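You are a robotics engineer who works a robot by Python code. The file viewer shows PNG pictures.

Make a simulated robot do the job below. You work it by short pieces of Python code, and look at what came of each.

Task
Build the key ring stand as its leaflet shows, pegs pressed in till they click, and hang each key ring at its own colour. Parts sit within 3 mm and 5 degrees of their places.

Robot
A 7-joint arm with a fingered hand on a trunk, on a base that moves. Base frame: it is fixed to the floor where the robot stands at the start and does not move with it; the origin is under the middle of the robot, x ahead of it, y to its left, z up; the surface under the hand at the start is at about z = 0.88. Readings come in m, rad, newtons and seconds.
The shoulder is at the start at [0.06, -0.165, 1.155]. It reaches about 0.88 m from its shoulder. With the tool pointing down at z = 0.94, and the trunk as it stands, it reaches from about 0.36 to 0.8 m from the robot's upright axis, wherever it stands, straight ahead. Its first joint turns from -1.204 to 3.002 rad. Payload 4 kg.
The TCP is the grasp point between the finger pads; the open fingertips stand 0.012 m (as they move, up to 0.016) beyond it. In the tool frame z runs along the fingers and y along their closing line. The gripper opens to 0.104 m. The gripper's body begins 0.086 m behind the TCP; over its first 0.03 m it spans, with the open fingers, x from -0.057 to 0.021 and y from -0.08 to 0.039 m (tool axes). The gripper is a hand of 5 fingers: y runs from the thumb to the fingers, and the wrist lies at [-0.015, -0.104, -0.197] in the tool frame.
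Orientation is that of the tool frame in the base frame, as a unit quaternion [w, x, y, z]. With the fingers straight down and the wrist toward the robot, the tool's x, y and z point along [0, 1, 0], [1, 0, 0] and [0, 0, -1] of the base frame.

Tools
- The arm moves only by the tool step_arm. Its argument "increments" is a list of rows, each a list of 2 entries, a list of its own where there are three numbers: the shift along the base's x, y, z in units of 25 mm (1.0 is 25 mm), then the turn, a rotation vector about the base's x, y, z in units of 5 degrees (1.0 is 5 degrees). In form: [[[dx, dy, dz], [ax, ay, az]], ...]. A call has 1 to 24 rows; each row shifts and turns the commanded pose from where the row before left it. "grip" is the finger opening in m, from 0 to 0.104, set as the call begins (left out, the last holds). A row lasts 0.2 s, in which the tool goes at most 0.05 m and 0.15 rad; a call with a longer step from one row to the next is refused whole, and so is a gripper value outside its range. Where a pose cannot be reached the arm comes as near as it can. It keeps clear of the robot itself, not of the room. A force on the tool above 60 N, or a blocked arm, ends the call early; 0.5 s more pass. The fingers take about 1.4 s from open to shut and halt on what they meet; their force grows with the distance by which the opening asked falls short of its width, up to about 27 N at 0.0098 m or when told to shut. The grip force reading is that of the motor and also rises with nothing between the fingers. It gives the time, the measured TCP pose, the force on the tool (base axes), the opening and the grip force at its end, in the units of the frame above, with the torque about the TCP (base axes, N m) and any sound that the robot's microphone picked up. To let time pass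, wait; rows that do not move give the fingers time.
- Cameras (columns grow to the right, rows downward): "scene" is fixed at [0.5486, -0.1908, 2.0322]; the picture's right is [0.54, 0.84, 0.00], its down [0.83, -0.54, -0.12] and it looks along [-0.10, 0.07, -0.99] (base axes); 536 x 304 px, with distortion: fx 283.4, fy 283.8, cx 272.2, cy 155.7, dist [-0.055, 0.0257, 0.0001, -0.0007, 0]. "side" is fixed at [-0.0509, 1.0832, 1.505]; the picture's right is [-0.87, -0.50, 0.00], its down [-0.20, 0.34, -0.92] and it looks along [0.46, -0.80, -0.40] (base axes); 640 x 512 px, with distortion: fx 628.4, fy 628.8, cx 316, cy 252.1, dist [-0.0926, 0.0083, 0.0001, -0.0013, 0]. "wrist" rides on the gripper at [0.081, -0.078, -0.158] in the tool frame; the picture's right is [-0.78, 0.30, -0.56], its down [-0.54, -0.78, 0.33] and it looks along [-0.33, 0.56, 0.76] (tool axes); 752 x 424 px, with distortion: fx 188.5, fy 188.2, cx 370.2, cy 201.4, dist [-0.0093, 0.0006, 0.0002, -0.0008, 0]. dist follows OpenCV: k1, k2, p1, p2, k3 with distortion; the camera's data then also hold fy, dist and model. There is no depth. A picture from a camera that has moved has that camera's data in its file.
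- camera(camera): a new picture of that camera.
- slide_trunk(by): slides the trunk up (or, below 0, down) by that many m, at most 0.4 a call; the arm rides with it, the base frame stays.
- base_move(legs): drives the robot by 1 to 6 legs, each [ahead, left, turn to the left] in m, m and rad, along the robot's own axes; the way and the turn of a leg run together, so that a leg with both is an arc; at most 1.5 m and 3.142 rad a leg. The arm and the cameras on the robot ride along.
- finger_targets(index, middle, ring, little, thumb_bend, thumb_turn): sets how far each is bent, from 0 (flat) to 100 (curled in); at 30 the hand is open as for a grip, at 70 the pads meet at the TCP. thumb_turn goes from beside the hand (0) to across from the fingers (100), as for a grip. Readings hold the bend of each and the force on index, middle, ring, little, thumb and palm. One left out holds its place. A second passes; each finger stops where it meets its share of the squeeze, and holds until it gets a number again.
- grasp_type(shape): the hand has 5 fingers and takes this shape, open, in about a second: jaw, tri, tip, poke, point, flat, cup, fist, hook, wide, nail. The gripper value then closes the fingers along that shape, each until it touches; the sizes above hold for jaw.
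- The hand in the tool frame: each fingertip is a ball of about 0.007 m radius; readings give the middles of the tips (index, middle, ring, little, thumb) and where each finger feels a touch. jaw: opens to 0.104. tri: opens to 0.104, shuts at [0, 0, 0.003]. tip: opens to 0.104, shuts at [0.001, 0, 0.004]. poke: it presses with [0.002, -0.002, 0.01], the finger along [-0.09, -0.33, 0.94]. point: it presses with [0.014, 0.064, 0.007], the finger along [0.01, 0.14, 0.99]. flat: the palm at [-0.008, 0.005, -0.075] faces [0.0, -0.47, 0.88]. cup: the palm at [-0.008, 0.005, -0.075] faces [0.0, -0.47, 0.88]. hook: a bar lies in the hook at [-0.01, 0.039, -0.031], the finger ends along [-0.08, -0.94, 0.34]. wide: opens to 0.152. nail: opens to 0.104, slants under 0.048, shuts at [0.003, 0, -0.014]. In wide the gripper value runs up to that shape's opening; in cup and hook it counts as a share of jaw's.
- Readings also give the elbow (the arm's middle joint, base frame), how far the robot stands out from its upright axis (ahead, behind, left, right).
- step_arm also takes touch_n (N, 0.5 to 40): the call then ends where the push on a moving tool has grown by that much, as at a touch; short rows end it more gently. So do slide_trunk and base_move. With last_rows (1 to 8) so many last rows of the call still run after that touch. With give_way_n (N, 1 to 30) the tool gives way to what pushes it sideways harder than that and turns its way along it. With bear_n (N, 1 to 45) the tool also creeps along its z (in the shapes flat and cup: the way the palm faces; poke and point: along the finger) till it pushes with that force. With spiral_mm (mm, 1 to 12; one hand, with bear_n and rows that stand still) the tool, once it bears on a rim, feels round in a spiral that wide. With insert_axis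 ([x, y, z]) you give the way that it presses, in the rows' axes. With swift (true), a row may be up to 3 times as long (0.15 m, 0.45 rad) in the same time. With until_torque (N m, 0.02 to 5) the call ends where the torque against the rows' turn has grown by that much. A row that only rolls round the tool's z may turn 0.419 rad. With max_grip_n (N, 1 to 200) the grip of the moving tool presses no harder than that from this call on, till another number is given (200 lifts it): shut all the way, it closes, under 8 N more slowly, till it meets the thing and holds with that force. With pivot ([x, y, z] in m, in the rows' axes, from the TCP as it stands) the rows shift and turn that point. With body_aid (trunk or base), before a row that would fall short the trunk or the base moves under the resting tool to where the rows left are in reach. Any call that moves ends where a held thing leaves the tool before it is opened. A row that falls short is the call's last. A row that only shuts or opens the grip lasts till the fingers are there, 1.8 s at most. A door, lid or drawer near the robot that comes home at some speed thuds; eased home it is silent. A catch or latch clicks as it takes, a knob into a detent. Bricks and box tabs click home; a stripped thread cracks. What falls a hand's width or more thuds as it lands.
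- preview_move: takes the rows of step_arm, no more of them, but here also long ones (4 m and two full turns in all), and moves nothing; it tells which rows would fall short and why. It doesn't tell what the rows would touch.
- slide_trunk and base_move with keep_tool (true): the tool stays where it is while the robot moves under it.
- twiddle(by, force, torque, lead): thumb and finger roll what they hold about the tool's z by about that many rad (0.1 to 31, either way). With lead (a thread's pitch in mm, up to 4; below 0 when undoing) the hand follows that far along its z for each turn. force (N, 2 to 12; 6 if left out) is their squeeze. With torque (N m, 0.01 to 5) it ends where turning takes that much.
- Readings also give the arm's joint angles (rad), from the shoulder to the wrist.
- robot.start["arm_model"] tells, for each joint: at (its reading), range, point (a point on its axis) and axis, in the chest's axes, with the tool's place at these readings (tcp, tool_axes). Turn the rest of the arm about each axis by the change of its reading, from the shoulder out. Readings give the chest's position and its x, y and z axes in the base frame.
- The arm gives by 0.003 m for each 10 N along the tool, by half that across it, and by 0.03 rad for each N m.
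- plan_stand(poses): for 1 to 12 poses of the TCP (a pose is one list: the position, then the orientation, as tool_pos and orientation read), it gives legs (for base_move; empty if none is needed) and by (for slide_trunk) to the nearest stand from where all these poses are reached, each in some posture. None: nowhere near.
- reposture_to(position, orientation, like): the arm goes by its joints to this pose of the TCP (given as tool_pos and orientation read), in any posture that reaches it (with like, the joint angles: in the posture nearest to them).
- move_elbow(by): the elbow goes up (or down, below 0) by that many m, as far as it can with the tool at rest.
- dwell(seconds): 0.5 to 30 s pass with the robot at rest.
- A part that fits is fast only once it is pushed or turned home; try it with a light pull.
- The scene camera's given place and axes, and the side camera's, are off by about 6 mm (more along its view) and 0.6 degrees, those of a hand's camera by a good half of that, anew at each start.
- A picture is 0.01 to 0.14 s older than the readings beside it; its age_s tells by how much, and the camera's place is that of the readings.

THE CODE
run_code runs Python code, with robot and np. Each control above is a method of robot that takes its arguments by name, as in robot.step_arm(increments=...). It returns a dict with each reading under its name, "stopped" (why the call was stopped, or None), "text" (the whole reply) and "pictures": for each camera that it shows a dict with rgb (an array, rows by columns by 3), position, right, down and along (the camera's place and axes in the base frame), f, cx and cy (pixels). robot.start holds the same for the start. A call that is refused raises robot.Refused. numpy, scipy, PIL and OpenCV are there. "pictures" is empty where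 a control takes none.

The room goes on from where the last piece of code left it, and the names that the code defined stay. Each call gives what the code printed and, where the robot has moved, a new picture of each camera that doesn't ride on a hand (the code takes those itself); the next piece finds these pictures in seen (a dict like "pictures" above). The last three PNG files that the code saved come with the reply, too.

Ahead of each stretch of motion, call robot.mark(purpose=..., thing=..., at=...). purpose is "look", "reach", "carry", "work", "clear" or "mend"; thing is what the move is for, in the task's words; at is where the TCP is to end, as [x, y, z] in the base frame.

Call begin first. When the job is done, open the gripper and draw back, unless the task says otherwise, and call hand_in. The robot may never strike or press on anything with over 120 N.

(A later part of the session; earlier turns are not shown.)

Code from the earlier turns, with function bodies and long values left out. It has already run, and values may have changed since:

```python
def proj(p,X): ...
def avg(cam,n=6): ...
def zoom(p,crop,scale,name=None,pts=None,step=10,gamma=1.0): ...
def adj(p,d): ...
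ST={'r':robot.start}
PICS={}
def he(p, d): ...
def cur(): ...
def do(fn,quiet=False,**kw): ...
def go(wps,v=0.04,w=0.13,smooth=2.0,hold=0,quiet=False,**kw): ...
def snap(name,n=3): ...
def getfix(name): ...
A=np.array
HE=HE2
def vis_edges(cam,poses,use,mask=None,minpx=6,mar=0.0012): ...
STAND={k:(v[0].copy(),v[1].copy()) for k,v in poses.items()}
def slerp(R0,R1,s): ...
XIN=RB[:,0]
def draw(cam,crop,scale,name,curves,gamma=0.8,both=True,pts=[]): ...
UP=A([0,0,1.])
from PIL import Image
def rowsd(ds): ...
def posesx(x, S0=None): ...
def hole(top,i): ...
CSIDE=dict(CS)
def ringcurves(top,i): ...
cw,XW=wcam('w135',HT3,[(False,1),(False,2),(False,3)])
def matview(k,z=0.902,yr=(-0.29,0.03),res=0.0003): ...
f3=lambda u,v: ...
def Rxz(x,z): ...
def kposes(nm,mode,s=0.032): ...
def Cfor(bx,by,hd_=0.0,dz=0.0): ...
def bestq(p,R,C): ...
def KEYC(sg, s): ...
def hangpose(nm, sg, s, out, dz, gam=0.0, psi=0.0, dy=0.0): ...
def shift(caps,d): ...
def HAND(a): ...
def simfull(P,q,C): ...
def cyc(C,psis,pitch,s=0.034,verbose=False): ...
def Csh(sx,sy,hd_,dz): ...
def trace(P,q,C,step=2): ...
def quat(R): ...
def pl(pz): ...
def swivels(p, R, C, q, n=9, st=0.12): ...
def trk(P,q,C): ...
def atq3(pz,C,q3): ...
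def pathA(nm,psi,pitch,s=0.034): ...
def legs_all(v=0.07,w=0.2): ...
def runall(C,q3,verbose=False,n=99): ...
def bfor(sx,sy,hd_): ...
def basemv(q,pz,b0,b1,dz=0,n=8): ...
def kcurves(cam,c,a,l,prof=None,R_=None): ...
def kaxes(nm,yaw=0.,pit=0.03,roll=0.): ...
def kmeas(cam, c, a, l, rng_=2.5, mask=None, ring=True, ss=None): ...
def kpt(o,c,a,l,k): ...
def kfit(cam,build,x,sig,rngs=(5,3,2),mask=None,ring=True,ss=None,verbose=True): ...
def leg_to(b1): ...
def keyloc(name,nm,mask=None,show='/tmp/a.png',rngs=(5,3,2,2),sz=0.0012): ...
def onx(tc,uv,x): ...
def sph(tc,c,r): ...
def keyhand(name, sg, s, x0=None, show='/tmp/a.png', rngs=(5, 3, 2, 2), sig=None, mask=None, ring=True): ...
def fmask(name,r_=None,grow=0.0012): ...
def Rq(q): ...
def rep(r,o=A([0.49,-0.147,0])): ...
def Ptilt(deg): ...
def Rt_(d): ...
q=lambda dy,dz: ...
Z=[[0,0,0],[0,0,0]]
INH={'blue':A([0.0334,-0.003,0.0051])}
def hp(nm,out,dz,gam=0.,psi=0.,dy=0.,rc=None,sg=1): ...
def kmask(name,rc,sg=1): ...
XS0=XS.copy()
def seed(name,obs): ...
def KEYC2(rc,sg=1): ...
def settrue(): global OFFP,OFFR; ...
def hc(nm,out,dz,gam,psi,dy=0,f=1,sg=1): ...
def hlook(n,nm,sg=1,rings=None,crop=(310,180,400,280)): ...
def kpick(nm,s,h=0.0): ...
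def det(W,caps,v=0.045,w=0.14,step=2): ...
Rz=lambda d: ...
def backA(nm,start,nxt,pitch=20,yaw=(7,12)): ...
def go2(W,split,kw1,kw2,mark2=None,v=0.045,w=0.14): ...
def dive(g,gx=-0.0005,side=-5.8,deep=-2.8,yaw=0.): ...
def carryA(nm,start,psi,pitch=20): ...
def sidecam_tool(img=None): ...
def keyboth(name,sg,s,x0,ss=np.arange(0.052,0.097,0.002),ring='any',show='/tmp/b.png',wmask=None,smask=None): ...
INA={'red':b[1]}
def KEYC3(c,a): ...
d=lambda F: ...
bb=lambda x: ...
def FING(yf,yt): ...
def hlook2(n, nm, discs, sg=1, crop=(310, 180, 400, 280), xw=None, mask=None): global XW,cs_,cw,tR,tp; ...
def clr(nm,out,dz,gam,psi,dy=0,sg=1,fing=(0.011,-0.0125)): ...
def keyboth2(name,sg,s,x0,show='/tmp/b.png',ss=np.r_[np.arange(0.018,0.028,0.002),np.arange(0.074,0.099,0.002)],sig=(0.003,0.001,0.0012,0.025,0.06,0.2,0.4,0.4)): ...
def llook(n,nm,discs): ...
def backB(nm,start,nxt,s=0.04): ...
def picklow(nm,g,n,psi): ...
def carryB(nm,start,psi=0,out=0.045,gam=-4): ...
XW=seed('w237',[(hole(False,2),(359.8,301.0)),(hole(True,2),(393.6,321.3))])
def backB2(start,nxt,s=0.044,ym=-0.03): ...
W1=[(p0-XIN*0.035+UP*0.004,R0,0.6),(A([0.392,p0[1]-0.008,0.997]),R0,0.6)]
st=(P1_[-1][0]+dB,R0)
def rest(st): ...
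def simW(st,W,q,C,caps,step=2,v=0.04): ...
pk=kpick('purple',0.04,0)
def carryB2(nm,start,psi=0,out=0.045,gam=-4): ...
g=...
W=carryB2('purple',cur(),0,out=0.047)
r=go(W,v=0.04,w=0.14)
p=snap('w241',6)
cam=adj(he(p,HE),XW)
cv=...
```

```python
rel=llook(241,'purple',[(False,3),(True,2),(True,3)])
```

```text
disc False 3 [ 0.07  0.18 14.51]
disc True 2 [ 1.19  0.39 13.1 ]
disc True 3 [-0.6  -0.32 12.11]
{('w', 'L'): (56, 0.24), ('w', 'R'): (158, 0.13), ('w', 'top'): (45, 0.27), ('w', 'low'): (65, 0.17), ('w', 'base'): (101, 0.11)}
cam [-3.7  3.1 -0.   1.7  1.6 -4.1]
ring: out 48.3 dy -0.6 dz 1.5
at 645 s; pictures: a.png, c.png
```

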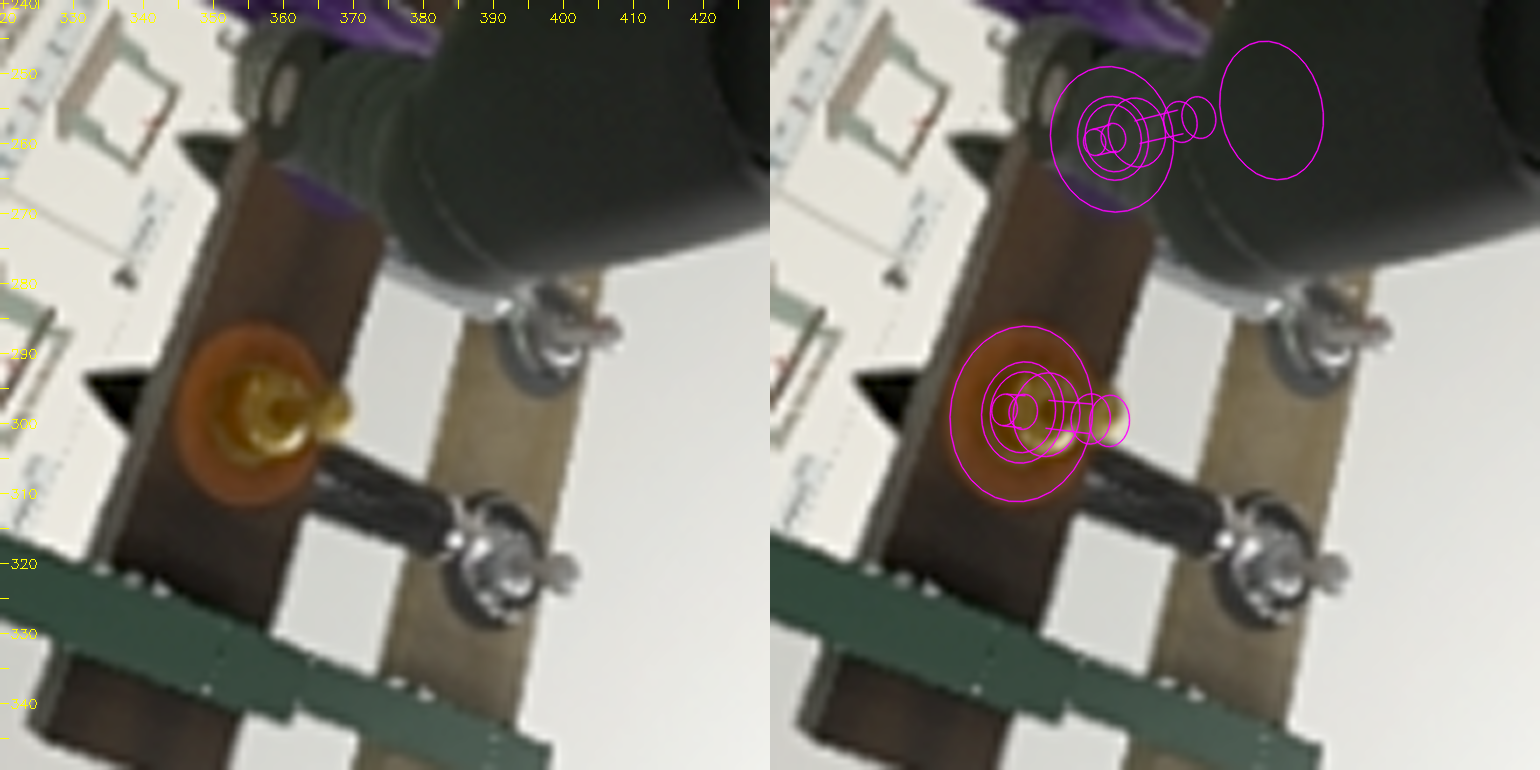

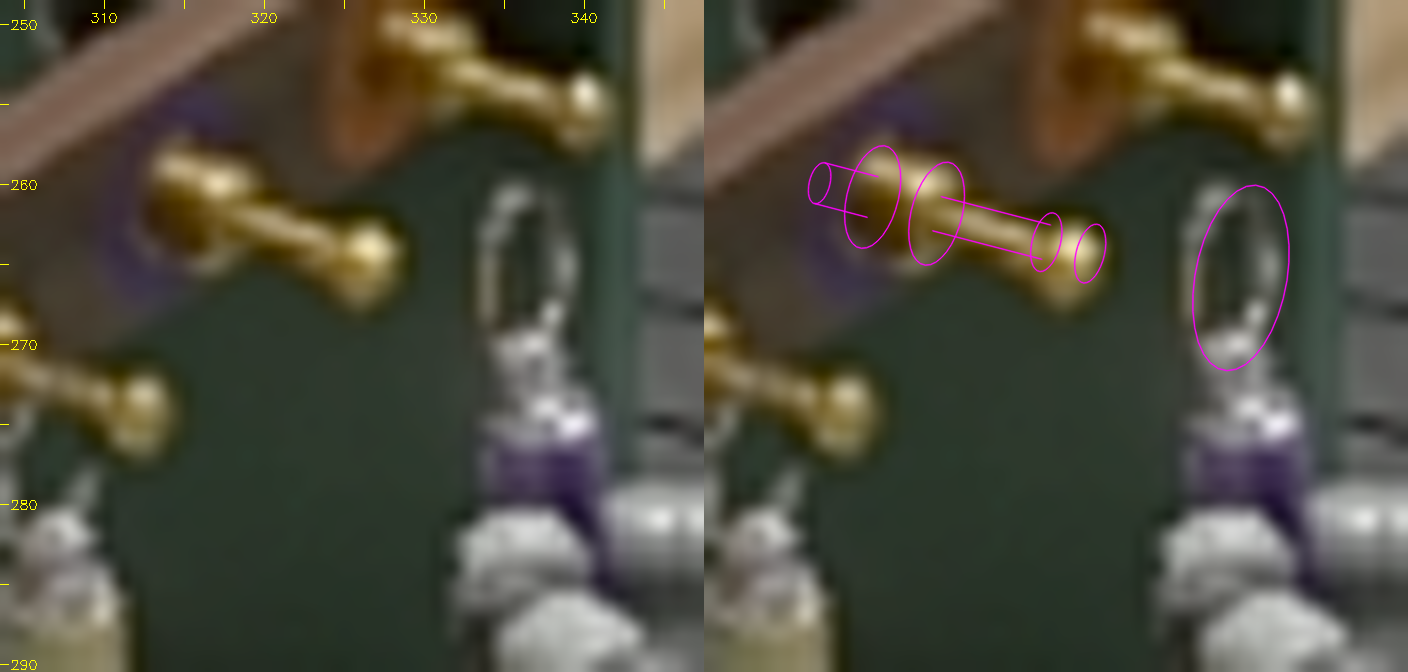

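```python
INH['purple']=INH['purple']+A([0,0.0003,0.0014]); settrue()
SEQL=[(0.037,-0.002,-4),(0.020,-0.0025,-5),(0.0165,-0.0075,-5)]
r=go([hc('purple',*a_,0,f=f_,sg=-1) for a_,f_ in zip(SEQL,(0.9,1,0.55))],v=0.009,w=0.05,smooth=1.2); rep(r)
rel=llook(242,'purple',[(False,3),(True,3)])
```

```text
cmd-true [ 2.2 -2.3  0.7] [-0.04 -0.03  0.42]
t 646.2 | stopped None | tool_pos [0.4418, 0.1809, 0.9873] | ft_force [-0.2, -0.8, 0.5] | moment [-0.01, 0.01, 0.02] | width 0.0076 | grip_force 7.4 | finger forces [4.4, 3.1, 0.1, 0.0, 6.8, 0.0] | joint angles [0.461, 0.286, -0.625, 1.96, -0.194, -0.792, -0.887] | elbow [0.1118, -0.1688, 0.8669]
    touch : [[0.0089, 0.0061, 0.0048], [-0.0083, 0.0048, 0.0048], None, None, [0.0011, -0.0079, 0.0045]]
   err mm [-0.6 -2.6 -1.8] deg [-0.2  -0.12 -0.15]
   t 646.2 tilt -0.2 TCP (329.1,987.3) w 0.0076 F [-0.2, -0.8, 0.5] [4.4, 3.1, 0.1, 0.0, 6.8, 0.0]
     tips (340.0,977.7) (339.5,994.6) (316.4,986.4) tool [[11.2, 5.3], [10.7, 4.6], [-12.6, 2.9]] touch [(0, '(334.9,978.0)'), (1, '(333.6,995.2)'), (4, '(321.0,985.9)')]
disc False 3 [-0.08 -0.29 14.44]
disc True 3 [-0.54  0.84 12.27]
{('w', 'L'): (52, 0.23), ('w', 'R'): (111, 0.22), ('w', 'top'): (51, 0.14), ('w', 'low'): (63, 0.27), ('w', 'base'): (103, 0.12)}
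cam [-1.7  4.2  1.3  0.9 -0.1 -1.4]
ring: out 16.5 dy -0.8 dz -7.1
at 646 s; pictures: scene, side, a.png, c.png
```

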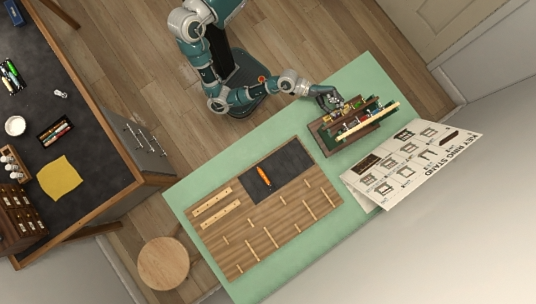

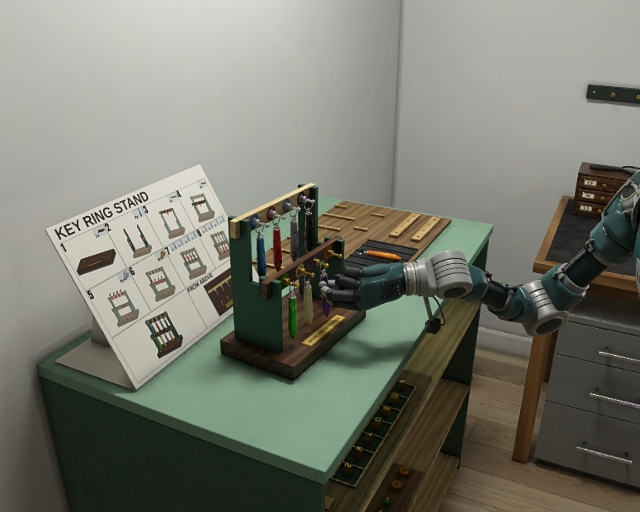

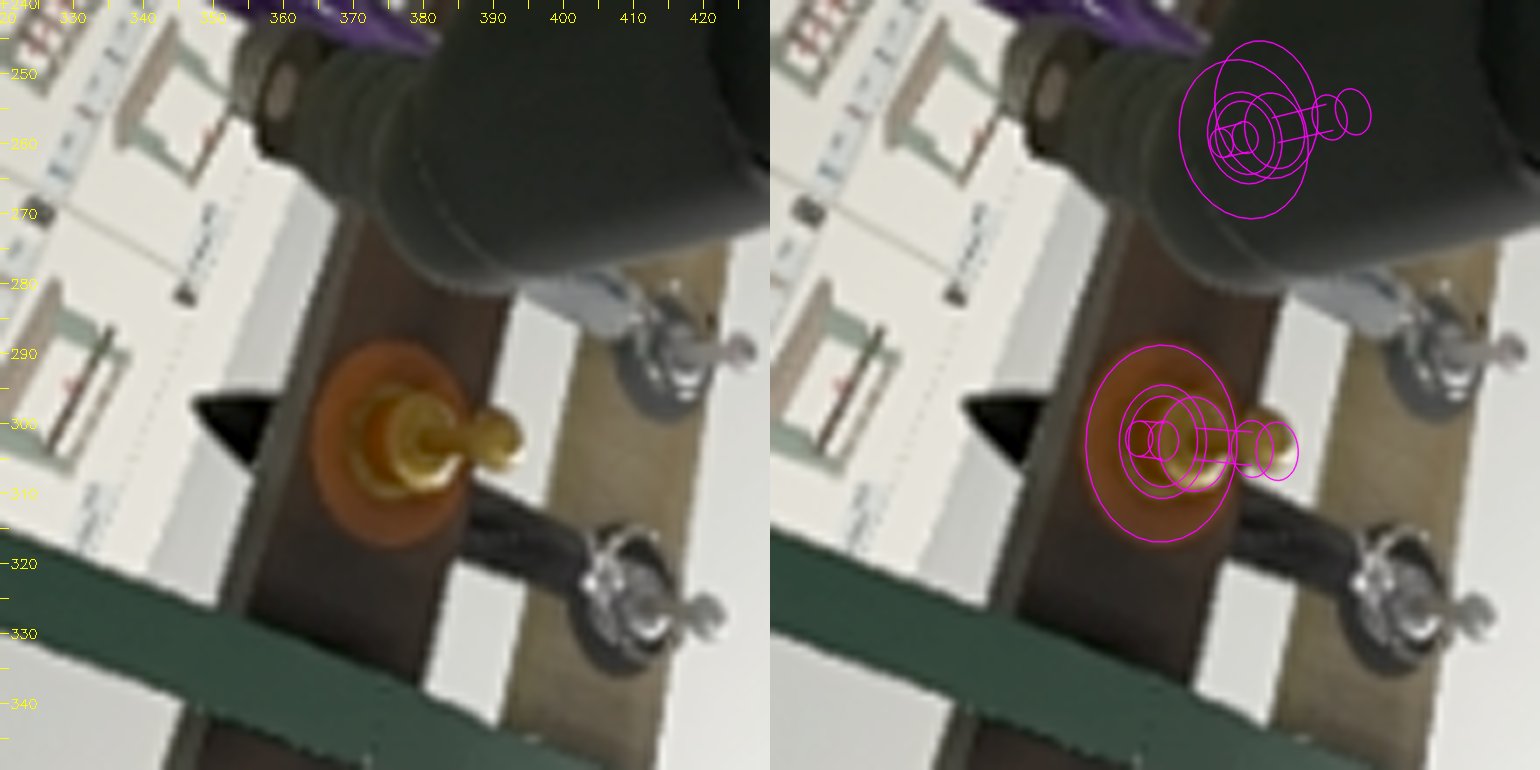

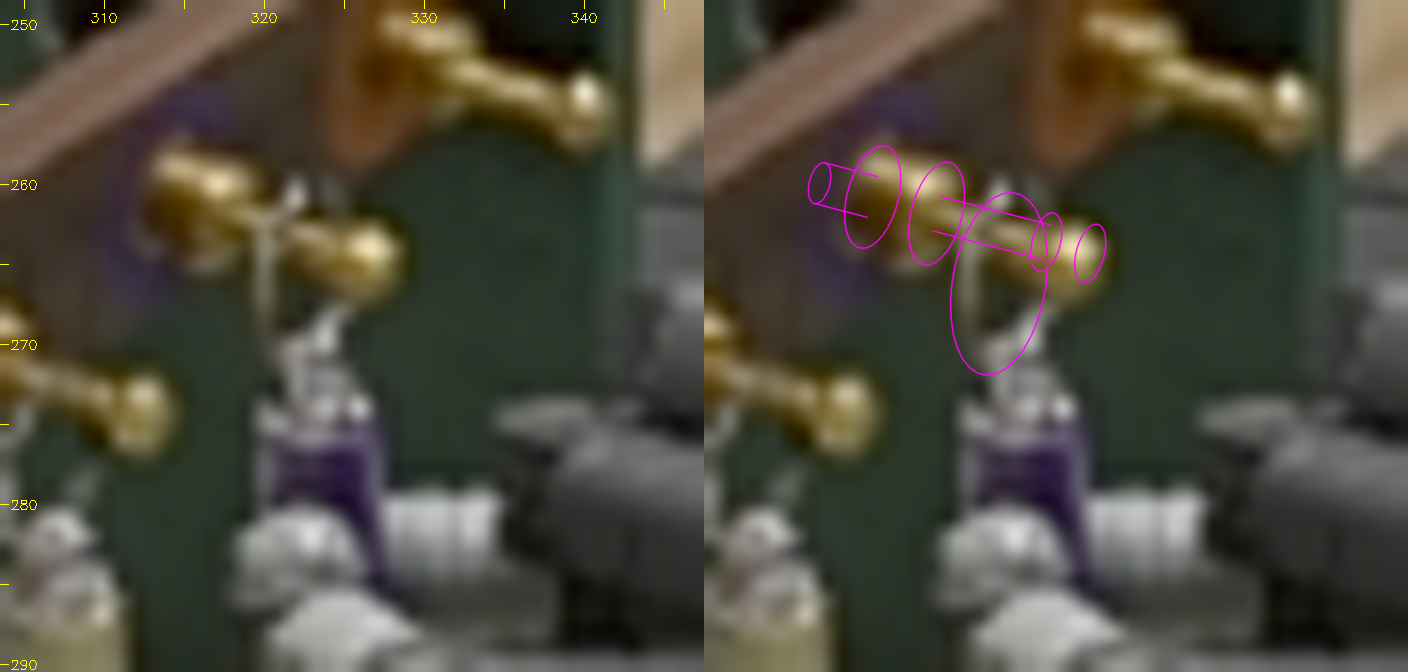

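```python
r=do('step_arm',increments=rowsd([[0.5,1.4,-1.3]]),quiet=True)
robot.mark(purpose='clear',thing='purple key ring',at=[float(x) for x in cur()[0]-XIN*0.04])
r=do('step_arm',increments=[Z,Z],grip=0.018); rep(r)
s_=dict(CSIDE); s_['rgb']=avg('side',6)['rgb']; u=np.round(proj(s_,hole(False,2))).astype(int); zoom(s_,(u[0]-20,u[1]-25,u[0]+55,u[1]+75),9,'/tmp/c.png',gamma=0.7,step=5)
p0,R0=cur(); e,Re=kpick('orange',0.04,0.03)
W=[(p0-XIN*0.035+UP*0.004,R0,0.6),(A([0.39,0.105,1.01]),slerp(Re,R0,0.92)),(A([0.445,-0.04,1.02]),slerp(Re,R0,0.5)),(e+A([-0.01,0.025,0.03]),slerp(Re,R0,0.06)),(e,Re,0.6)]
det(W,FING(0.0158,-0.017),step=2,v=0.04)
```

```text
t 648.3 | stopped None | tool_pos [0.442, 0.182, 0.9853] | ft_force [0.1, 0.8, -0.7] | moment [0.02, -0.01, -0.02] | width 0.0185 | grip_force 0.0 | finger forces [0.1, 0.1, 0.1, 0.0, 0.0, 0.0] | joint angles [0.463, 0.281, -0.627, 1.953, -0.201, -0.787, -0.885] | elbow [0.1124, -0.1637, 0.8662]
    mean force : [0.12, -0.04, 0.04]
   t 648.3 tilt -0.2 TCP (330.2,985.3) w 0.0185 F [0.1, 0.8, -0.7] [0.1, 0.1, 0.1, 0.0, 0.0, 0.0]
     tips (345.5,976.4) (346.3,992.8) (312.7,985.2) tool [[15.6, 3.9], [16.4, 4.1], [-17.3, 3.6]] touch []
17 err 0.0001 margin 0.19 [0.019 0.11  0.111]
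0 [0.435 0.182 0.988] [ 0.46  0.29 -0.62  1.97 -0.19 -0.8  -0.88] table 24.8
2 [0.405 0.164 0.996] [ 0.41  0.32 -0.62  2.11 -0.17 -0.9  -0.89] pegs 27.9
4 [0.396 0.097 1.01 ] [ 0.41  0.51 -0.49  2.27  0.14 -1.05 -0.88] pegs 30.2
6 [0.417 0.033 1.015] [ 0.5   0.69 -0.32  2.23  0.61 -1.19 -0.87] sides 39.8
8 [ 0.441 -0.028  1.018] [ 0.6   0.81 -0.2   2.04  1.03 -1.32 -0.94] low 74.5
10 [ 0.462 -0.081  1.002] [ 0.7   0.85 -0.19  1.77  1.27 -1.48 -1.03] table 101.5
12 [ 0.483 -0.13   0.979] [ 0.85  0.84 -0.25  1.41  1.39 -1.66 -1.14] table 80.0
14 [ 0.501 -0.171  0.952] [ 1.01  0.8  -0.33  1.04  1.39 -1.8  -1.28] table 54.3
16 [ 0.506 -0.185  0.936] [ 1.05  0.78 -0.36  0.9   1.38 -1.82 -1.36] table 38.4
at 650 s; pictures: scene, side, c.png
```

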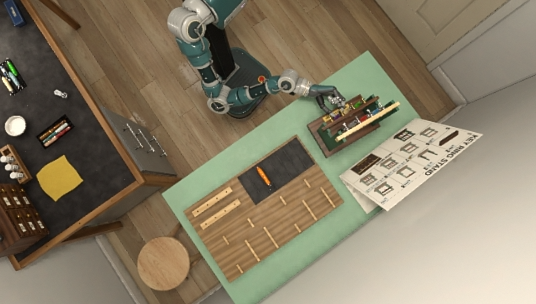

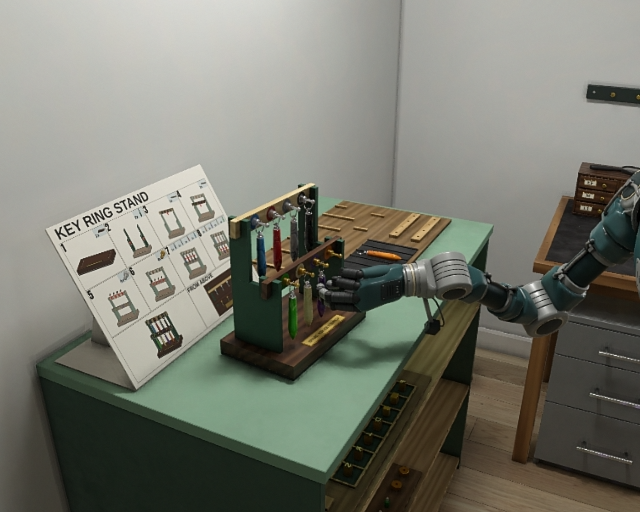

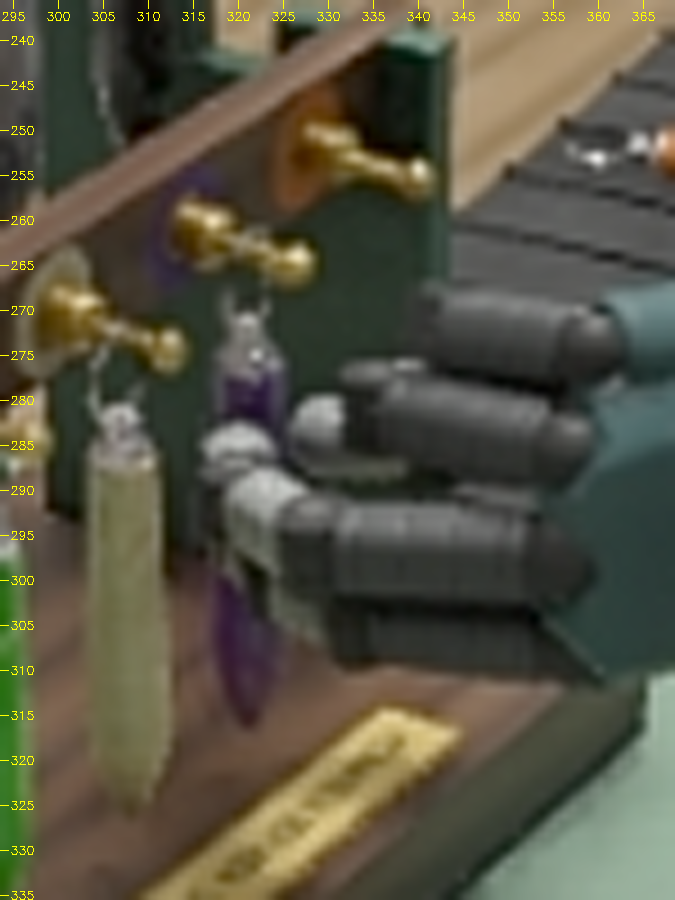

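```python
r=go2(W,4,{},dict(grip=0.015),dict(purpose='reach',thing='orange key ring',at=[float(x) for x in kpick('orange',0.04)[0]]),v=0.04); rep(r)
p=snap('w243',8); c,a,l,g=keyloc('w243','orange',mask=fmask('w243'),rngs=(6,5,4,3,2,2),show=None)
cam=he(p,HE); draw(cam,(295,195,415,290),6,'/tmp/a.png',kcurves(cam,c,a,l),gamma=0.7)
s_=dict(CSIDE); s_['rgb']=getfix('s')['rgb']; zoom(s_,(215,170,365,360),5,'/tmp/b.png',gamma=0.7)
```

```text
t 651.5 | stopped None | tool_pos [0.3975, 0.132, 1.0008] | ft_force [0.1, 0.0, 1.0] | moment [0.01, 0.01, 0.01] | width 0.0185 | grip_force 0.1 | finger forces [0.1, 0.0, 0.1, 0.0, 0.0, 0.0] | joint angles [0.396, 0.407, -0.576, 2.21, -0.058, -0.977, -0.89] | elbow [0.1016, -0.2113, 0.8698]
t 655.0 | stopped None | tool_pos [0.508, -0.1848, 0.9341] | ft_force [0.4, 0.0, -1.0] | moment [-0.02, 0.02, 0.02] | width 0.0136 | grip_force 0.0 | finger forces [0.0, 0.1, 0.0, 0.1, 0.0, 0.1] | joint angles [1.037, 0.784, -0.358, 0.934, 1.379, -1.815, -1.337] | elbow [0.2167, -0.2893, 1.0434]
   t 655.0 tilt -1.6 TCP (-38.3,934.1) w 0.0136 F [0.4, 0.0, -1.0] [0.0, 0.1, 0.0, 0.1, 0.0, 0.1]
     tips (-23.1,930.1) (-23.4,929.4) (-54.1,931.0) tool [[15.3, 3.6], [15.0, 4.3], [-15.7, 3.5]] touch []
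n body 55 ring 5, med res 0.11 px
w243 orange ring [ 0.5471 -0.1862  0.8985] x [ 0.9  0.3 -0.5 21.5 32.6 35.6] grip point in tool [ 5.5  0.2 35.8] axis [ 0.999 -0.022 -0.033]
at 655 s; pictures: scene, side, a.png, b.png
```

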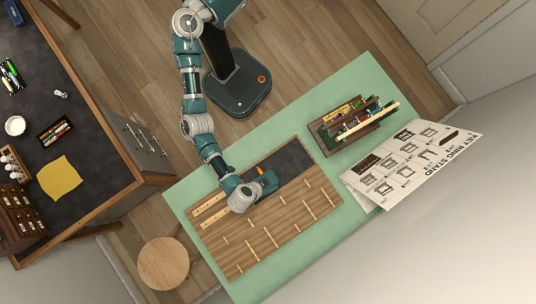

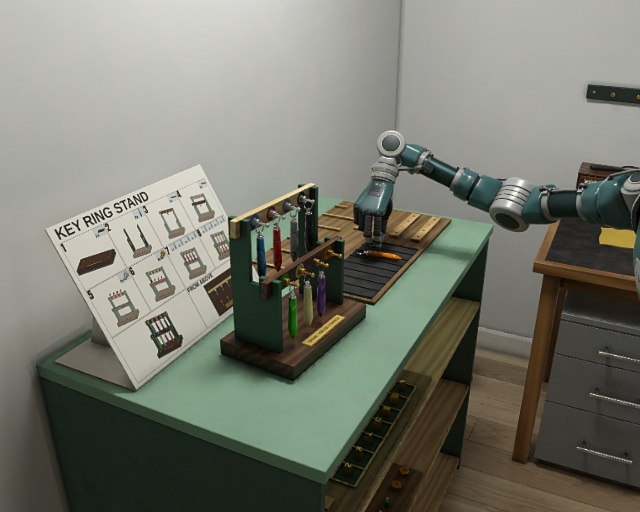

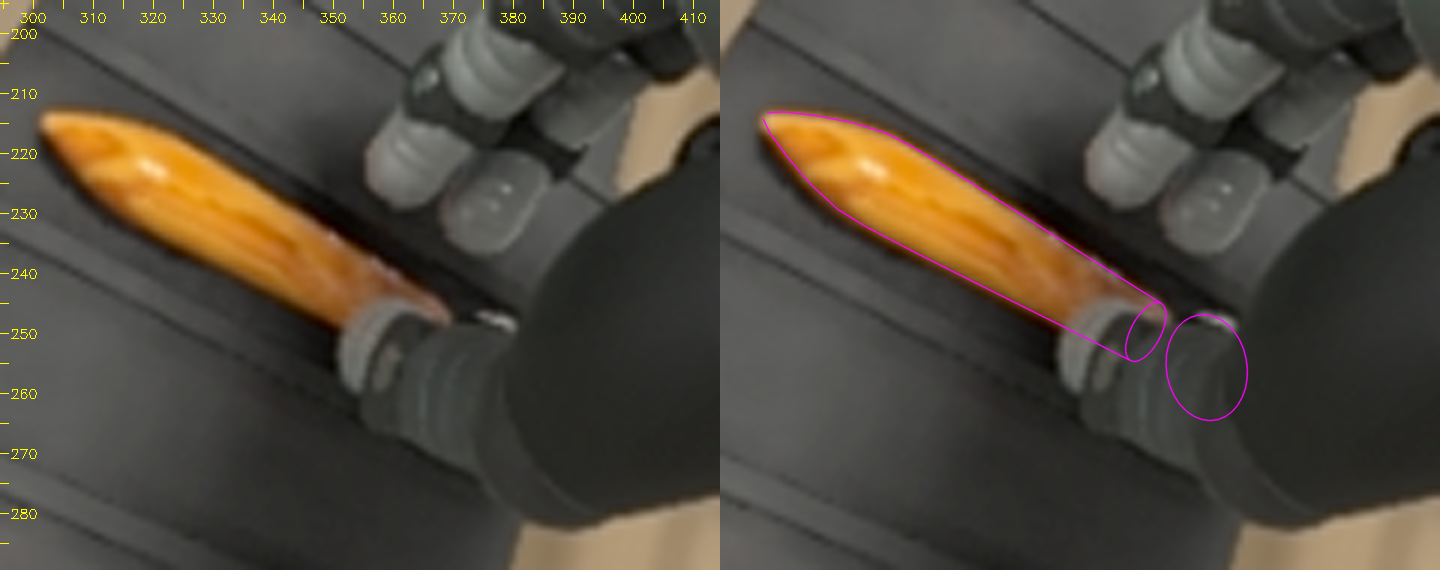

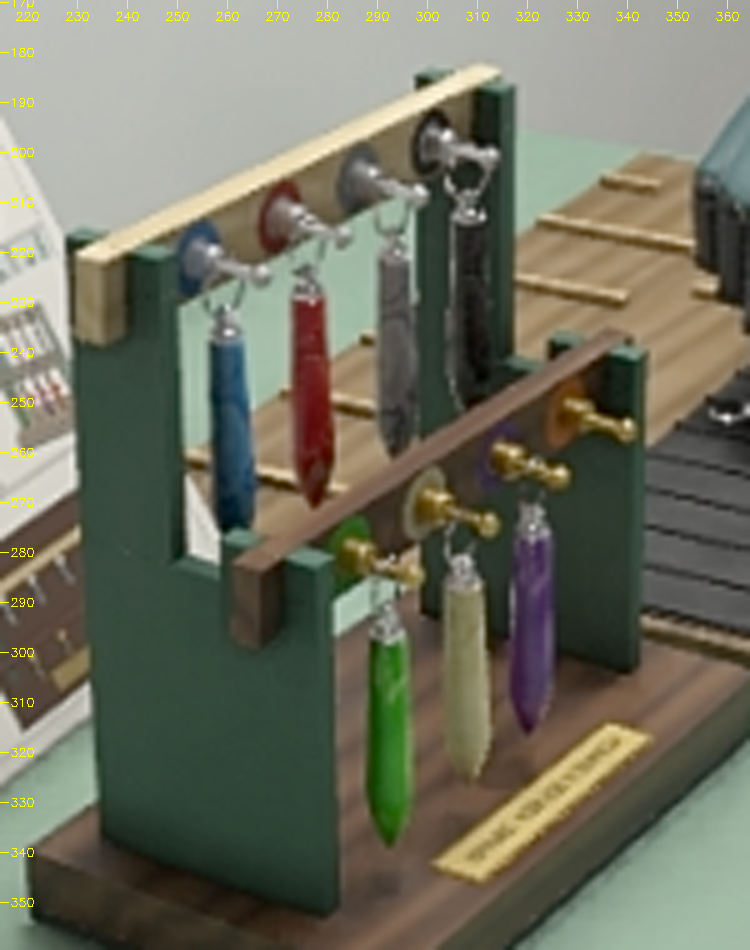

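```python
if picklow('orange',g,244,-4):
    p0,R0=cur(); e,Re=hp('orange',0.047,-0.001,-4,-4,sg=-1); e=e+A([0.0015,-0.002,0.001])
    W=[(p0+A([-0.002,0.004,0.03]),slerp(R0,Re,0.01),0.6),(A([0.48,-0.13,0.98]),slerp(R0,Re,0.17)),(A([0.435,-0.04,1.015]),slerp(R0,Re,0.6)),(A([0.388,e[1]-0.05,1.005]),slerp(R0,Re,0.95)),(e-XIN*0.018-A([0,0.004,0]),Re,0.6),(e,Re,0.5)]
    det(W,FING(0.0115,-0.013)+KEYC3(INH['orange'],INA['orange']),step=1,v=0.04)
```

```text
t 657.1 | stopped None | tool_pos [0.5079, -0.189, 0.9035] | ft_force [0.2, -0.3, 2.2] | moment [-0.02, 0.01, 0.01] | width 0.014 | grip_force 0.0 | finger forces [0.6, 0.0, 0.0, 0.1, 2.4, 0.0] | joint angles [0.984, 0.778, -0.353, 0.916, 1.374, -1.77, -1.381] | elbow [0.2079, -0.2944, 1.031]
    touch : [[0.0075, 0.0164, 0.0124], None, None, None, [0.0002, -0.0152, 0.0102]]
   t 657.1 tilt -1.6 TCP (-42.5,903.5) w 0.014 F [0.2, -0.3, 2.2] [0.6, 0.0, 0.0, 0.1, 2.4, 0.0]
     tips (-27.3,899.4) (-27.6,898.8) (-58.3,900.4) tool [[15.3, 3.6], [15.0, 4.3], [-15.7, 3.5]] touch [(0, '(-26.4,890.6)'), (4, '(-58.0,893.7)')]
t 657.9 | stopped None | tool_pos [0.5081, -0.1888, 0.9034] | ft_force [0.2, 0.4, 3.3] | moment [-0.04, 0.01, 0.02] | width 0.0103 | grip_force 7.4 | finger forces [2.3, 2.1, 0.0, 0.1, 6.4, 0.0] | joint angles [0.986, 0.777, -0.353, 0.913, 1.374, -1.77, -1.384] | elbow [0.2097, -0.2917, 1.0361]
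    mean force : [-0.35, 0.4, 3.35]
    touch : [[0.0094, 0.0059, 0.0051], [-0.0085, 0.0048, 0.0041], None, None, [0.0001, -0.011, 0.006]]
   t 657.9 tilt -1.6 TCP (-42.3,903.4) w 0.0103 F [0.2, 0.4, 3.3] [2.3, 2.1, 0.0, 0.1, 6.4, 0.0]
     tips (-31.0,898.9) (-30.9,899.0) (-56.1,900.0) tool [[11.4, 4.1], [11.5, 4.1], [-13.7, 3.8]] touch [(0, '(-36.5,898.1)'), (1, '(-37.6,899.2)'), (4, '(-53.5,897.7)')]
t 658.9 | stopped None | tool_pos [0.5094, -0.1888, 0.9129] | ft_force [-0.4, -0.2, -0.5] | moment [-0.02, -0.03, 0.03] | width 0.0103 | grip_force 7.0 | finger forces [3.7, 2.9, 0.0, 0.0, 6.2, 0.0] | joint angles [1.0, 0.78, -0.353, 0.923, 1.375, -1.784, -1.368] | elbow [0.2082, -0.2924, 1.0365]
    touch : [[0.0084, 0.0064, 0.0041], [-0.0089, 0.0058, 0.0036], None, None, [-0.0005, -0.0088, 0.0047]]
   t 658.9 tilt -1.6 TCP (-42.3,912.9) w 0.0103 F [-0.4, -0.2, -0.5] [3.7, 2.9, 0.0, 0.0, 6.2, 0.0]
     tips (-31.0,908.4) (-31.1,909.1) (-56.1,909.5) tool [[11.4, 4.1], [11.3, 3.5], [-13.7, 3.8]] touch [(0, '(-36.0,908.6)'), (1, '(-36.6,909.2)'), (4, '(-51.3,908.5)')]
n body 38 ring 0, med res 0.18 px
w244 grip pt mm [ 0.2 -3.7  5.4] yaw,pitch,roll deg [-0.2  0.8 -0. ] ring [-39.7  -3.6   6. ]
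17 err 0.0001 margin 0.20 [0.043 0.136 0.104]
0 [ 0.505 -0.188  0.92 ] [ 1.01  0.78 -0.35  0.92  1.38 -1.79 -1.36] table 23.1
1 [ 0.502 -0.182  0.936] [ 1.    0.79 -0.34  0.99  1.39 -1.8  -1.32] table 38.6
2 [ 0.495 -0.164  0.957] [ 0.94  0.82 -0.3   1.18  1.4  -1.76 -1.23] table 56.7
3 [ 0.483 -0.137  0.974] [ 0.85  0.84 -0.25  1.41  1.39 -1.67 -1.13] table 68.8
4 [ 0.472 -0.115  0.986] [ 0.76  0.86 -0.22  1.6   1.35 -1.57 -1.07] table 74.4
5 [ 0.463 -0.096  0.993] [ 0.68  0.88 -0.19  1.77  1.28 -1.47 -1.02] table 75.8
6 [ 0.454 -0.077  1.001] [ 0.61  0.88 -0.17  1.91  1.18 -1.38 -0.98] table 77.1
7 [ 0.444 -0.058  1.008] [ 0.55  0.87 -0.17  2.04  1.05 -1.3  -0.93] table 78.8
8 [ 0.434 -0.036  1.012] [ 0.5   0.84 -0.2   2.15  0.88 -1.23 -0.88] table 78.6
9 [ 0.423 -0.007  1.012] [ 0.46  0.78 -0.26  2.24  0.66 -1.18 -0.84] low 69.1
10 [0.411 0.025 1.01 ] [ 0.42  0.69 -0.35  2.3   0.4  -1.14 -0.82] sides 52.2
11 [0.399 0.057 1.007] [ 0.37  0.58 -0.45  2.32  0.13 -1.08 -0.82] sides 43.3
12 [0.391 0.087 1.004] [ 0.34  0.49 -0.53  2.29 -0.09 -1.01 -0.83] base 35.6
13 [0.39  0.111 0.999] [ 0.33  0.41 -0.58  2.24 -0.23 -0.96 -0.83] base 31.0
14 [0.397 0.128 0.996] [ 0.34  0.37 -0.61  2.18 -0.29 -0.92 -0.83] base 24.1
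15 [0.405 0.136 0.994] [ 0.36  0.35 -0.62  2.14 -0.3  -0.9  -0.83] pegs 16.5
16 [0.41  0.137 0.994] [ 0.37  0.35 -0.61  2.13 -0.29 -0.89 -0.83] pegs 12.5
at 659 s; pictures: scene, side, a.png
```

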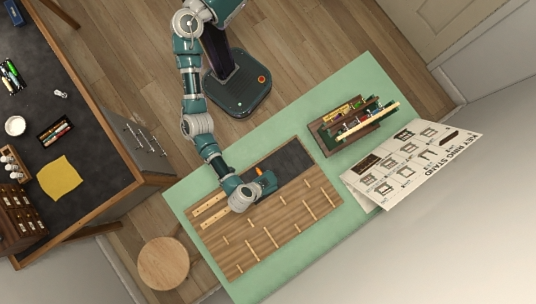

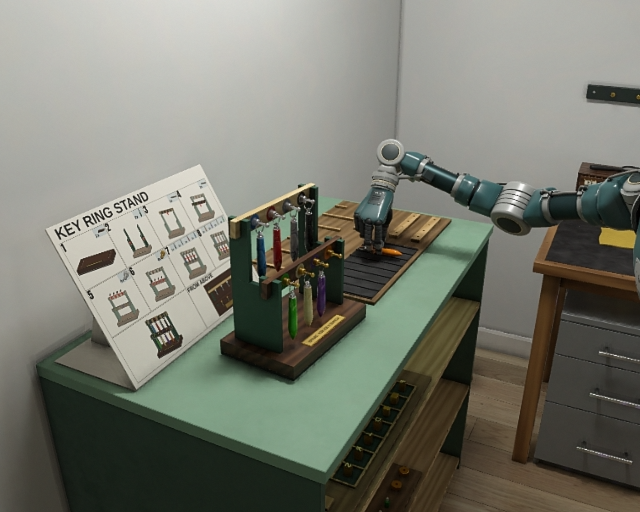

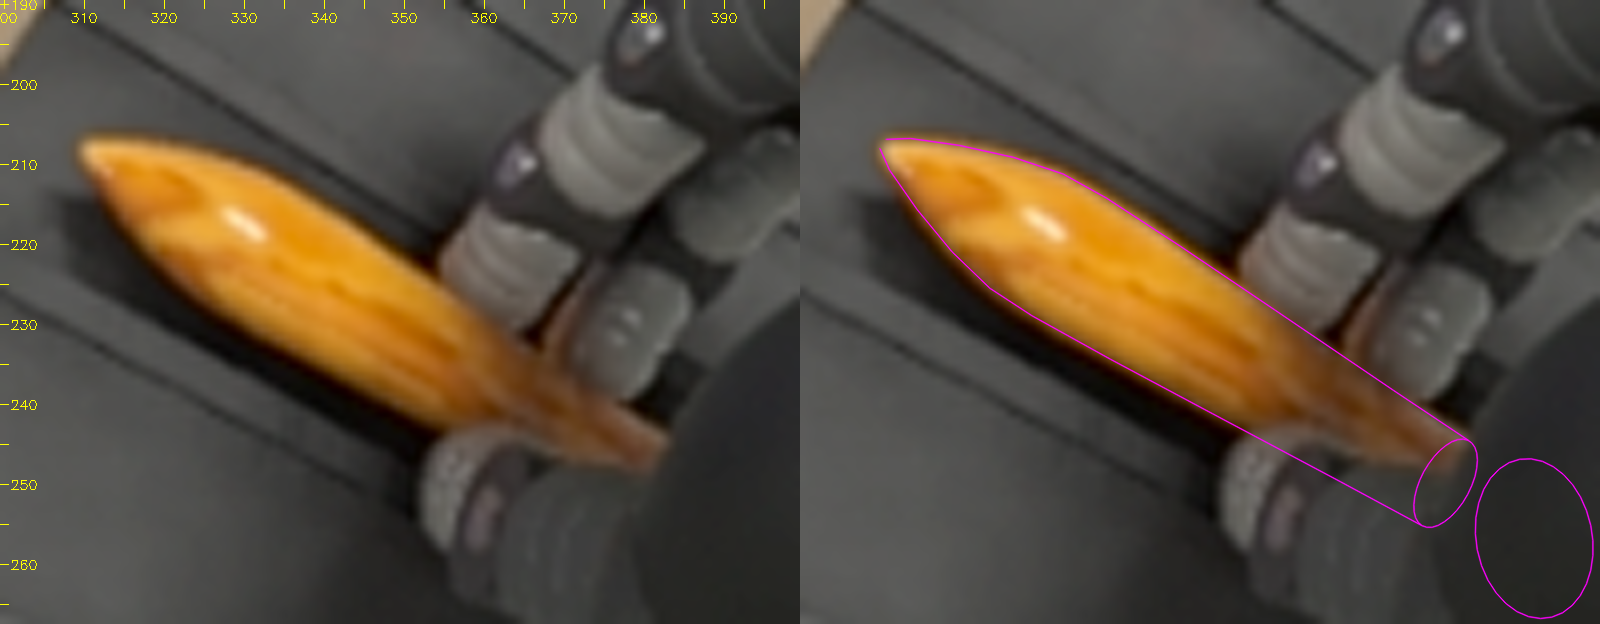

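```python
r=go(W,v=0.04,w=0.14); rep(r)
XW=A([-0.003,0.0035,0.0005,0.001,0.001,-0.003])
rel=llook(245,'orange',[])
Image.fromarray(PICS['w245']['rgb']).save('/tmp/b.png')
cv=[]
for j in range(4): cv+=ringcurves(False,j)+ringcurves(True,j)
E=vis_edges(cw,posesx(XS0),('L','R','top','low','base'),kmask('w245',INH['orange'],-1))
draw(cw,(280,170,440,340),5,'/tmp/a.png',cv,gamma=0.7)
```

```text
t 662.6 | stopped None | tool_pos [0.4118, 0.1376, 0.9933] | ft_force [-0.3, 1.1, -0.1] | moment [0.0, -0.01, 0.0] | width 0.0105 | grip_force 7.4 | finger forces [3.5, 2.9, 0.0, 0.0, 6.0, 0.0] | joint angles [0.356, 0.335, -0.599, 2.122, -0.291, -0.881, -0.845] | elbow [0.0849, -0.194, 0.8567]
    touch : [[0.0091, 0.0058, 0.0037], [-0.0093, 0.0047, 0.0037], None, None, [-0.0003, -0.0085, 0.0049]]
   err mm [ 0.1 -1.  -1.4] deg [0.   0.22 0.01]
   t 662.6 tilt 0.2 TCP (286.7,993.3) w 0.0105 F [-0.3, 1.1, -0.1] [3.5, 2.9, 0.0, 0.0, 6.0, 0.0]
     tips (297.5,983.6) (297.3,1002.3) (273.6,993.3) tool [[11.4, 4.1], [11.3, 3.5], [-12.9, 2.4]] touch [(0, '(292.0,984.0)'), (1, '(290.7,1002.3)'), (4, '(277.6,993.2)')]
{('w', 'L'): (54, 0.09), ('w', 'R'): (141, 0.15), ('w', 'top'): (22, 0.13), ('w', 'low'): (29, 0.25), ('w', 'base'): (79, 0.16)}
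cam [-2.5  4.   0.1  3.8 -1.3 -1.5]
ring: out 47.9 dy 0.2 dz -1.0
at 663 s; pictures: scene, side, c.png, b.png, a.png
```

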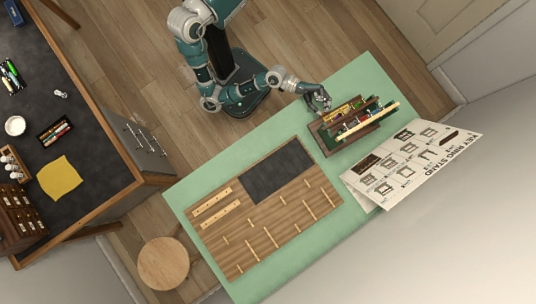

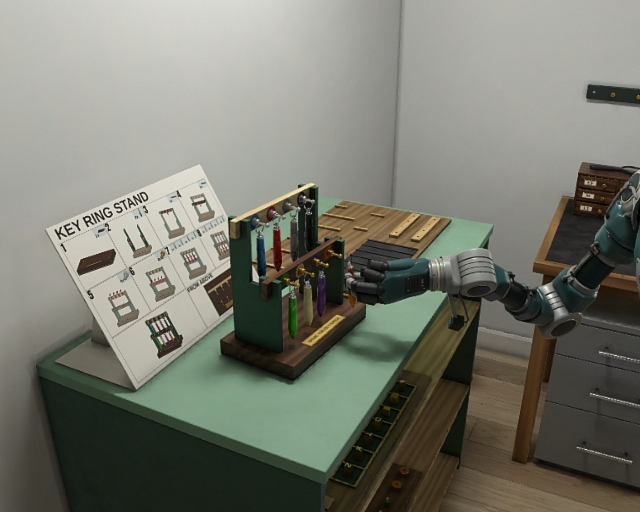

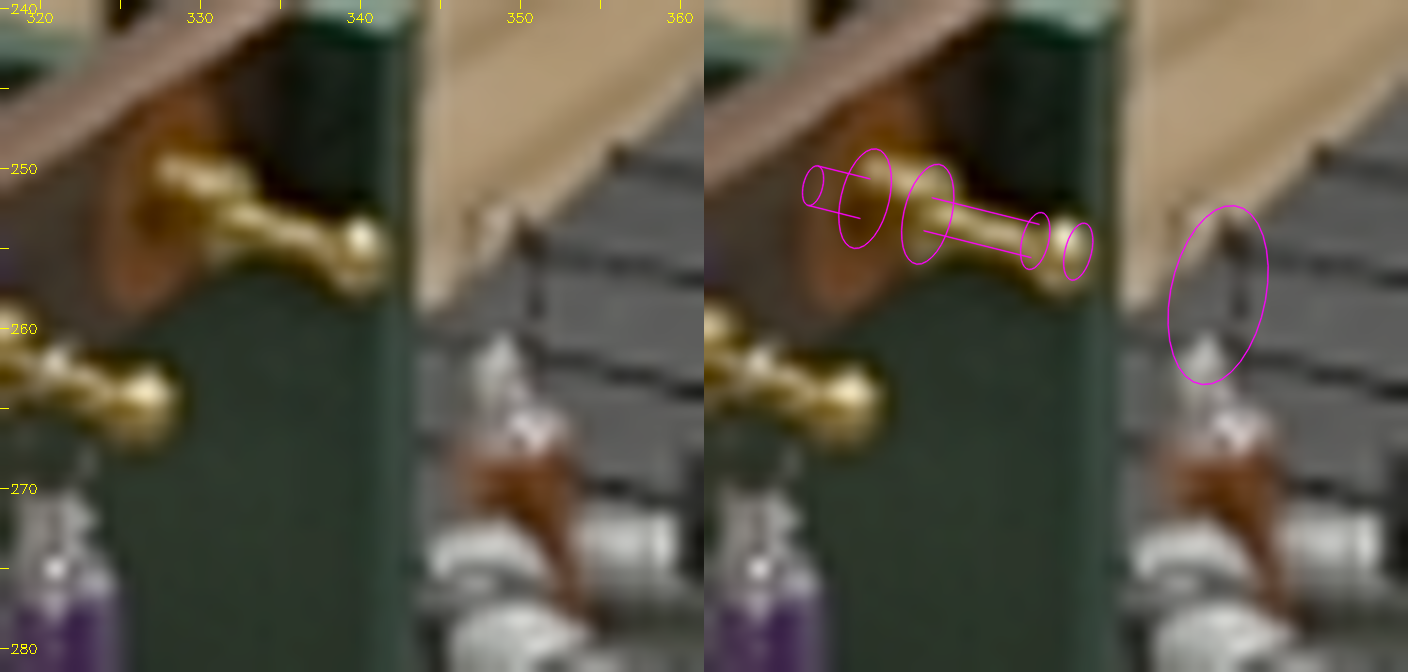

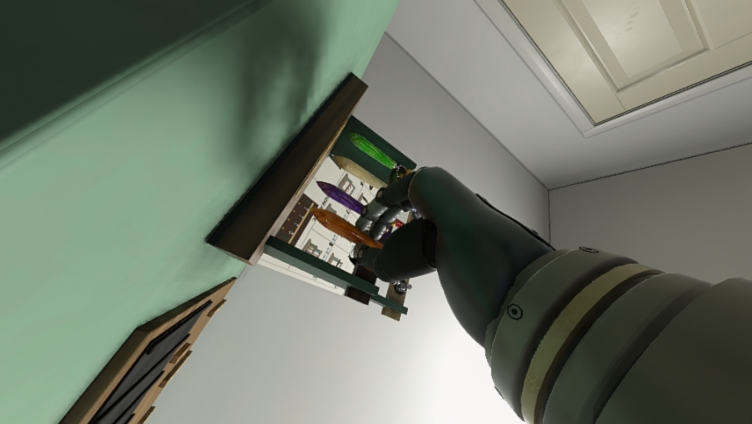

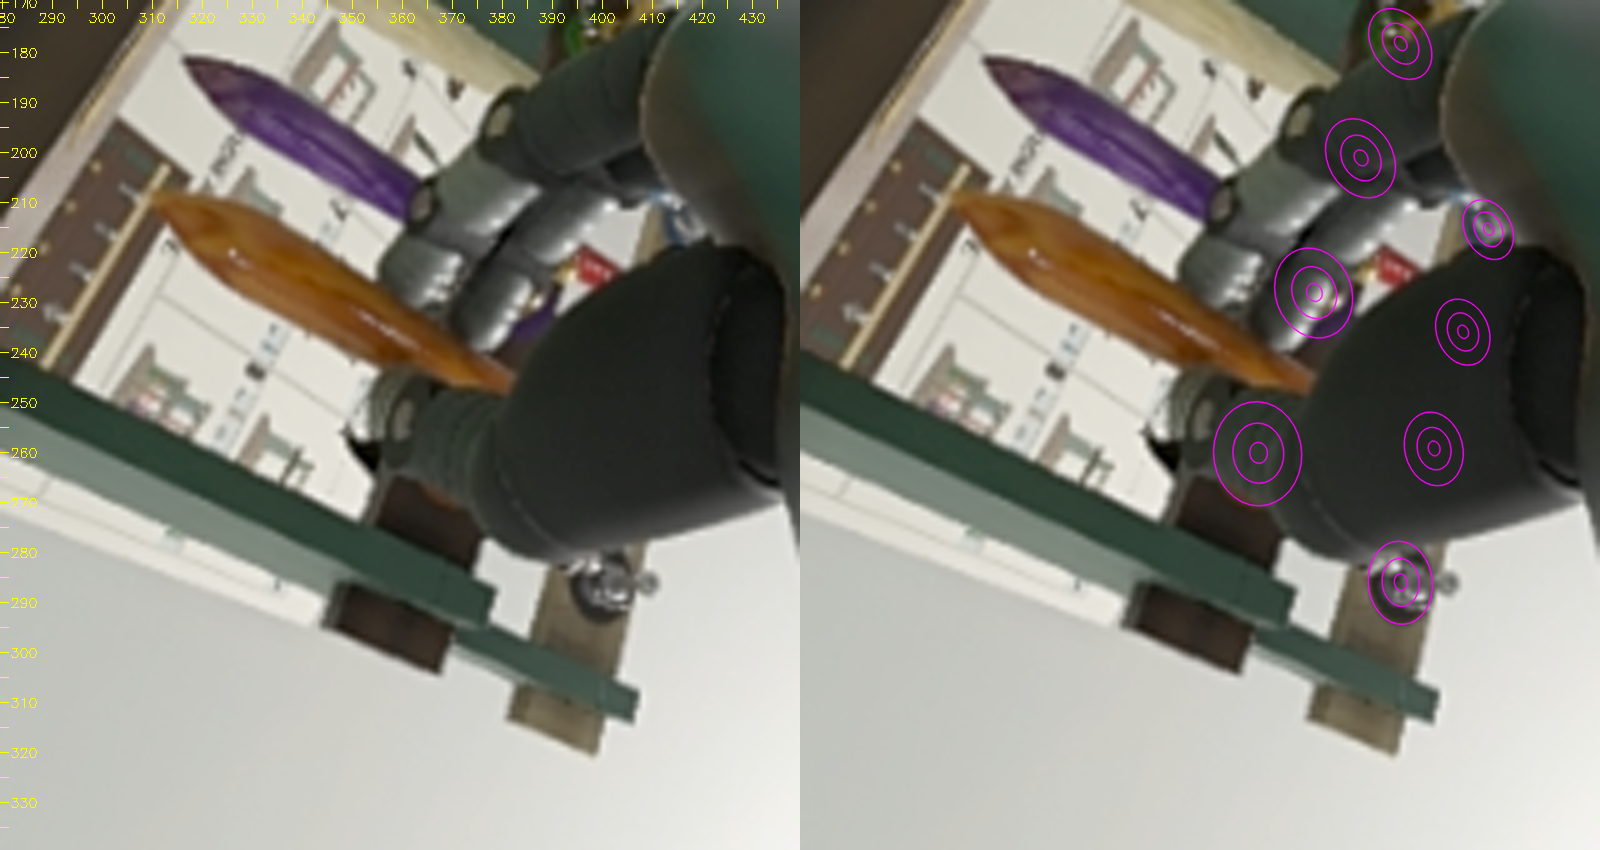

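```python
INH['orange']=INH['orange']+A([0,0.0,0.0012]); settrue()
SEQL=[(0.037,-0.0018,-4),(0.020,-0.0022,-5),(0.0165,-0.0076,-5)]
m=[clr('orange',*a_,-4,dy=0.0005,sg=-1) for a_ in SEQL]
r=go([hc('orange',*a_,-4,dy=0.0005,f=f_,sg=-1) for a_,f_ in zip(SEQL,(0.9,1,0.55))],v=0.009,w=0.05,smooth=1.2); rep(r)
rel=llook(246,'orange',[])
```

```text
cmd-true [ 2.5 -2.4  0.9] [-0.22 -0.15  0.08]
out 37 dz -2 gam -4 hand {'sides': 24.3, 'top': 145.0, 'low': 37.2, 'pegs': 24.6, 'base': 61.7, 'table': 44.0} key {'sides': 28.7, 'top': 119.7, 'low': 31.9, 'pegs': 5.5, 'base': 18.3}
out 20 dz -2 gam -5 hand {'sides': 13.1, 'top': 134.9, 'low': 23.3, 'pegs': 23.2, 'base': 61.5, 'table': 34.0} key {'sides': 18.1, 'top': 106.7, 'low': 15.2, 'pegs': 2.2, 'base': 18.1}
out 16 dz -8 gam -5 hand {'sides': 11.9, 'top': 137.2, 'low': 24.4, 'pegs': 27.9, 'base': 56.1, 'table': 27.8} key {'sides': 17.2, 'top': 108.0, 'low': 13.0, 'pegs': -1.9, 'base': 12.7}
t 664.2 | stopped None | tool_pos [0.4428, 0.1361, 0.9858] | ft_force [0.4, -0.9, -0.2] | moment [-0.02, 0.02, 0.01] | width 0.0105 | grip_force 7.7 | finger forces [3.7, 3.1, 0.0, 0.0, 6.1, 0.0] | joint angles [0.405, 0.353, -0.583, 2.035, -0.237, -0.829, -0.841] | elbow [0.1007, -0.1945, 0.8652]
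    touch : [[0.0095, 0.0058, 0.0041], [-0.0093, 0.0052, 0.0048], None, None, [0.0004, -0.0082, 0.0045]]
   err mm [ 1.4 -1.6 -0.9] deg [-0.06 -0.12 -0.07]
   t 664.2 tilt -0.2 TCP (284.3,985.8) w 0.0105 F [0.4, -0.9, -0.2] [3.7, 3.1, 0.0, 0.0, 6.1, 0.0]
     tips (295.1,976.0) (294.9,994.7) (271.3,985.8) tool [[11.4, 4.1], [11.3, 3.5], [-12.8, 2.2]] touch [(0, '(289.6,976.0)'), (1, '(288.7,994.7)'), (4, '(275.6,985.1)')]
{('w', 'L'): (65, 0.12), ('w', 'R'): (150, 0.16), ('w', 'top'): (25, 0.15), ('w', 'low'): (28, 0.38), ('w', 'base'): (80, 0.15)}
cam [-3.8  3.7  0.3  1.5 -0.3 -1.4]
ring: out 16.5 dy -0.1 dz -7.0
at 664 s; pictures: scene, side, a.png, c.png
```

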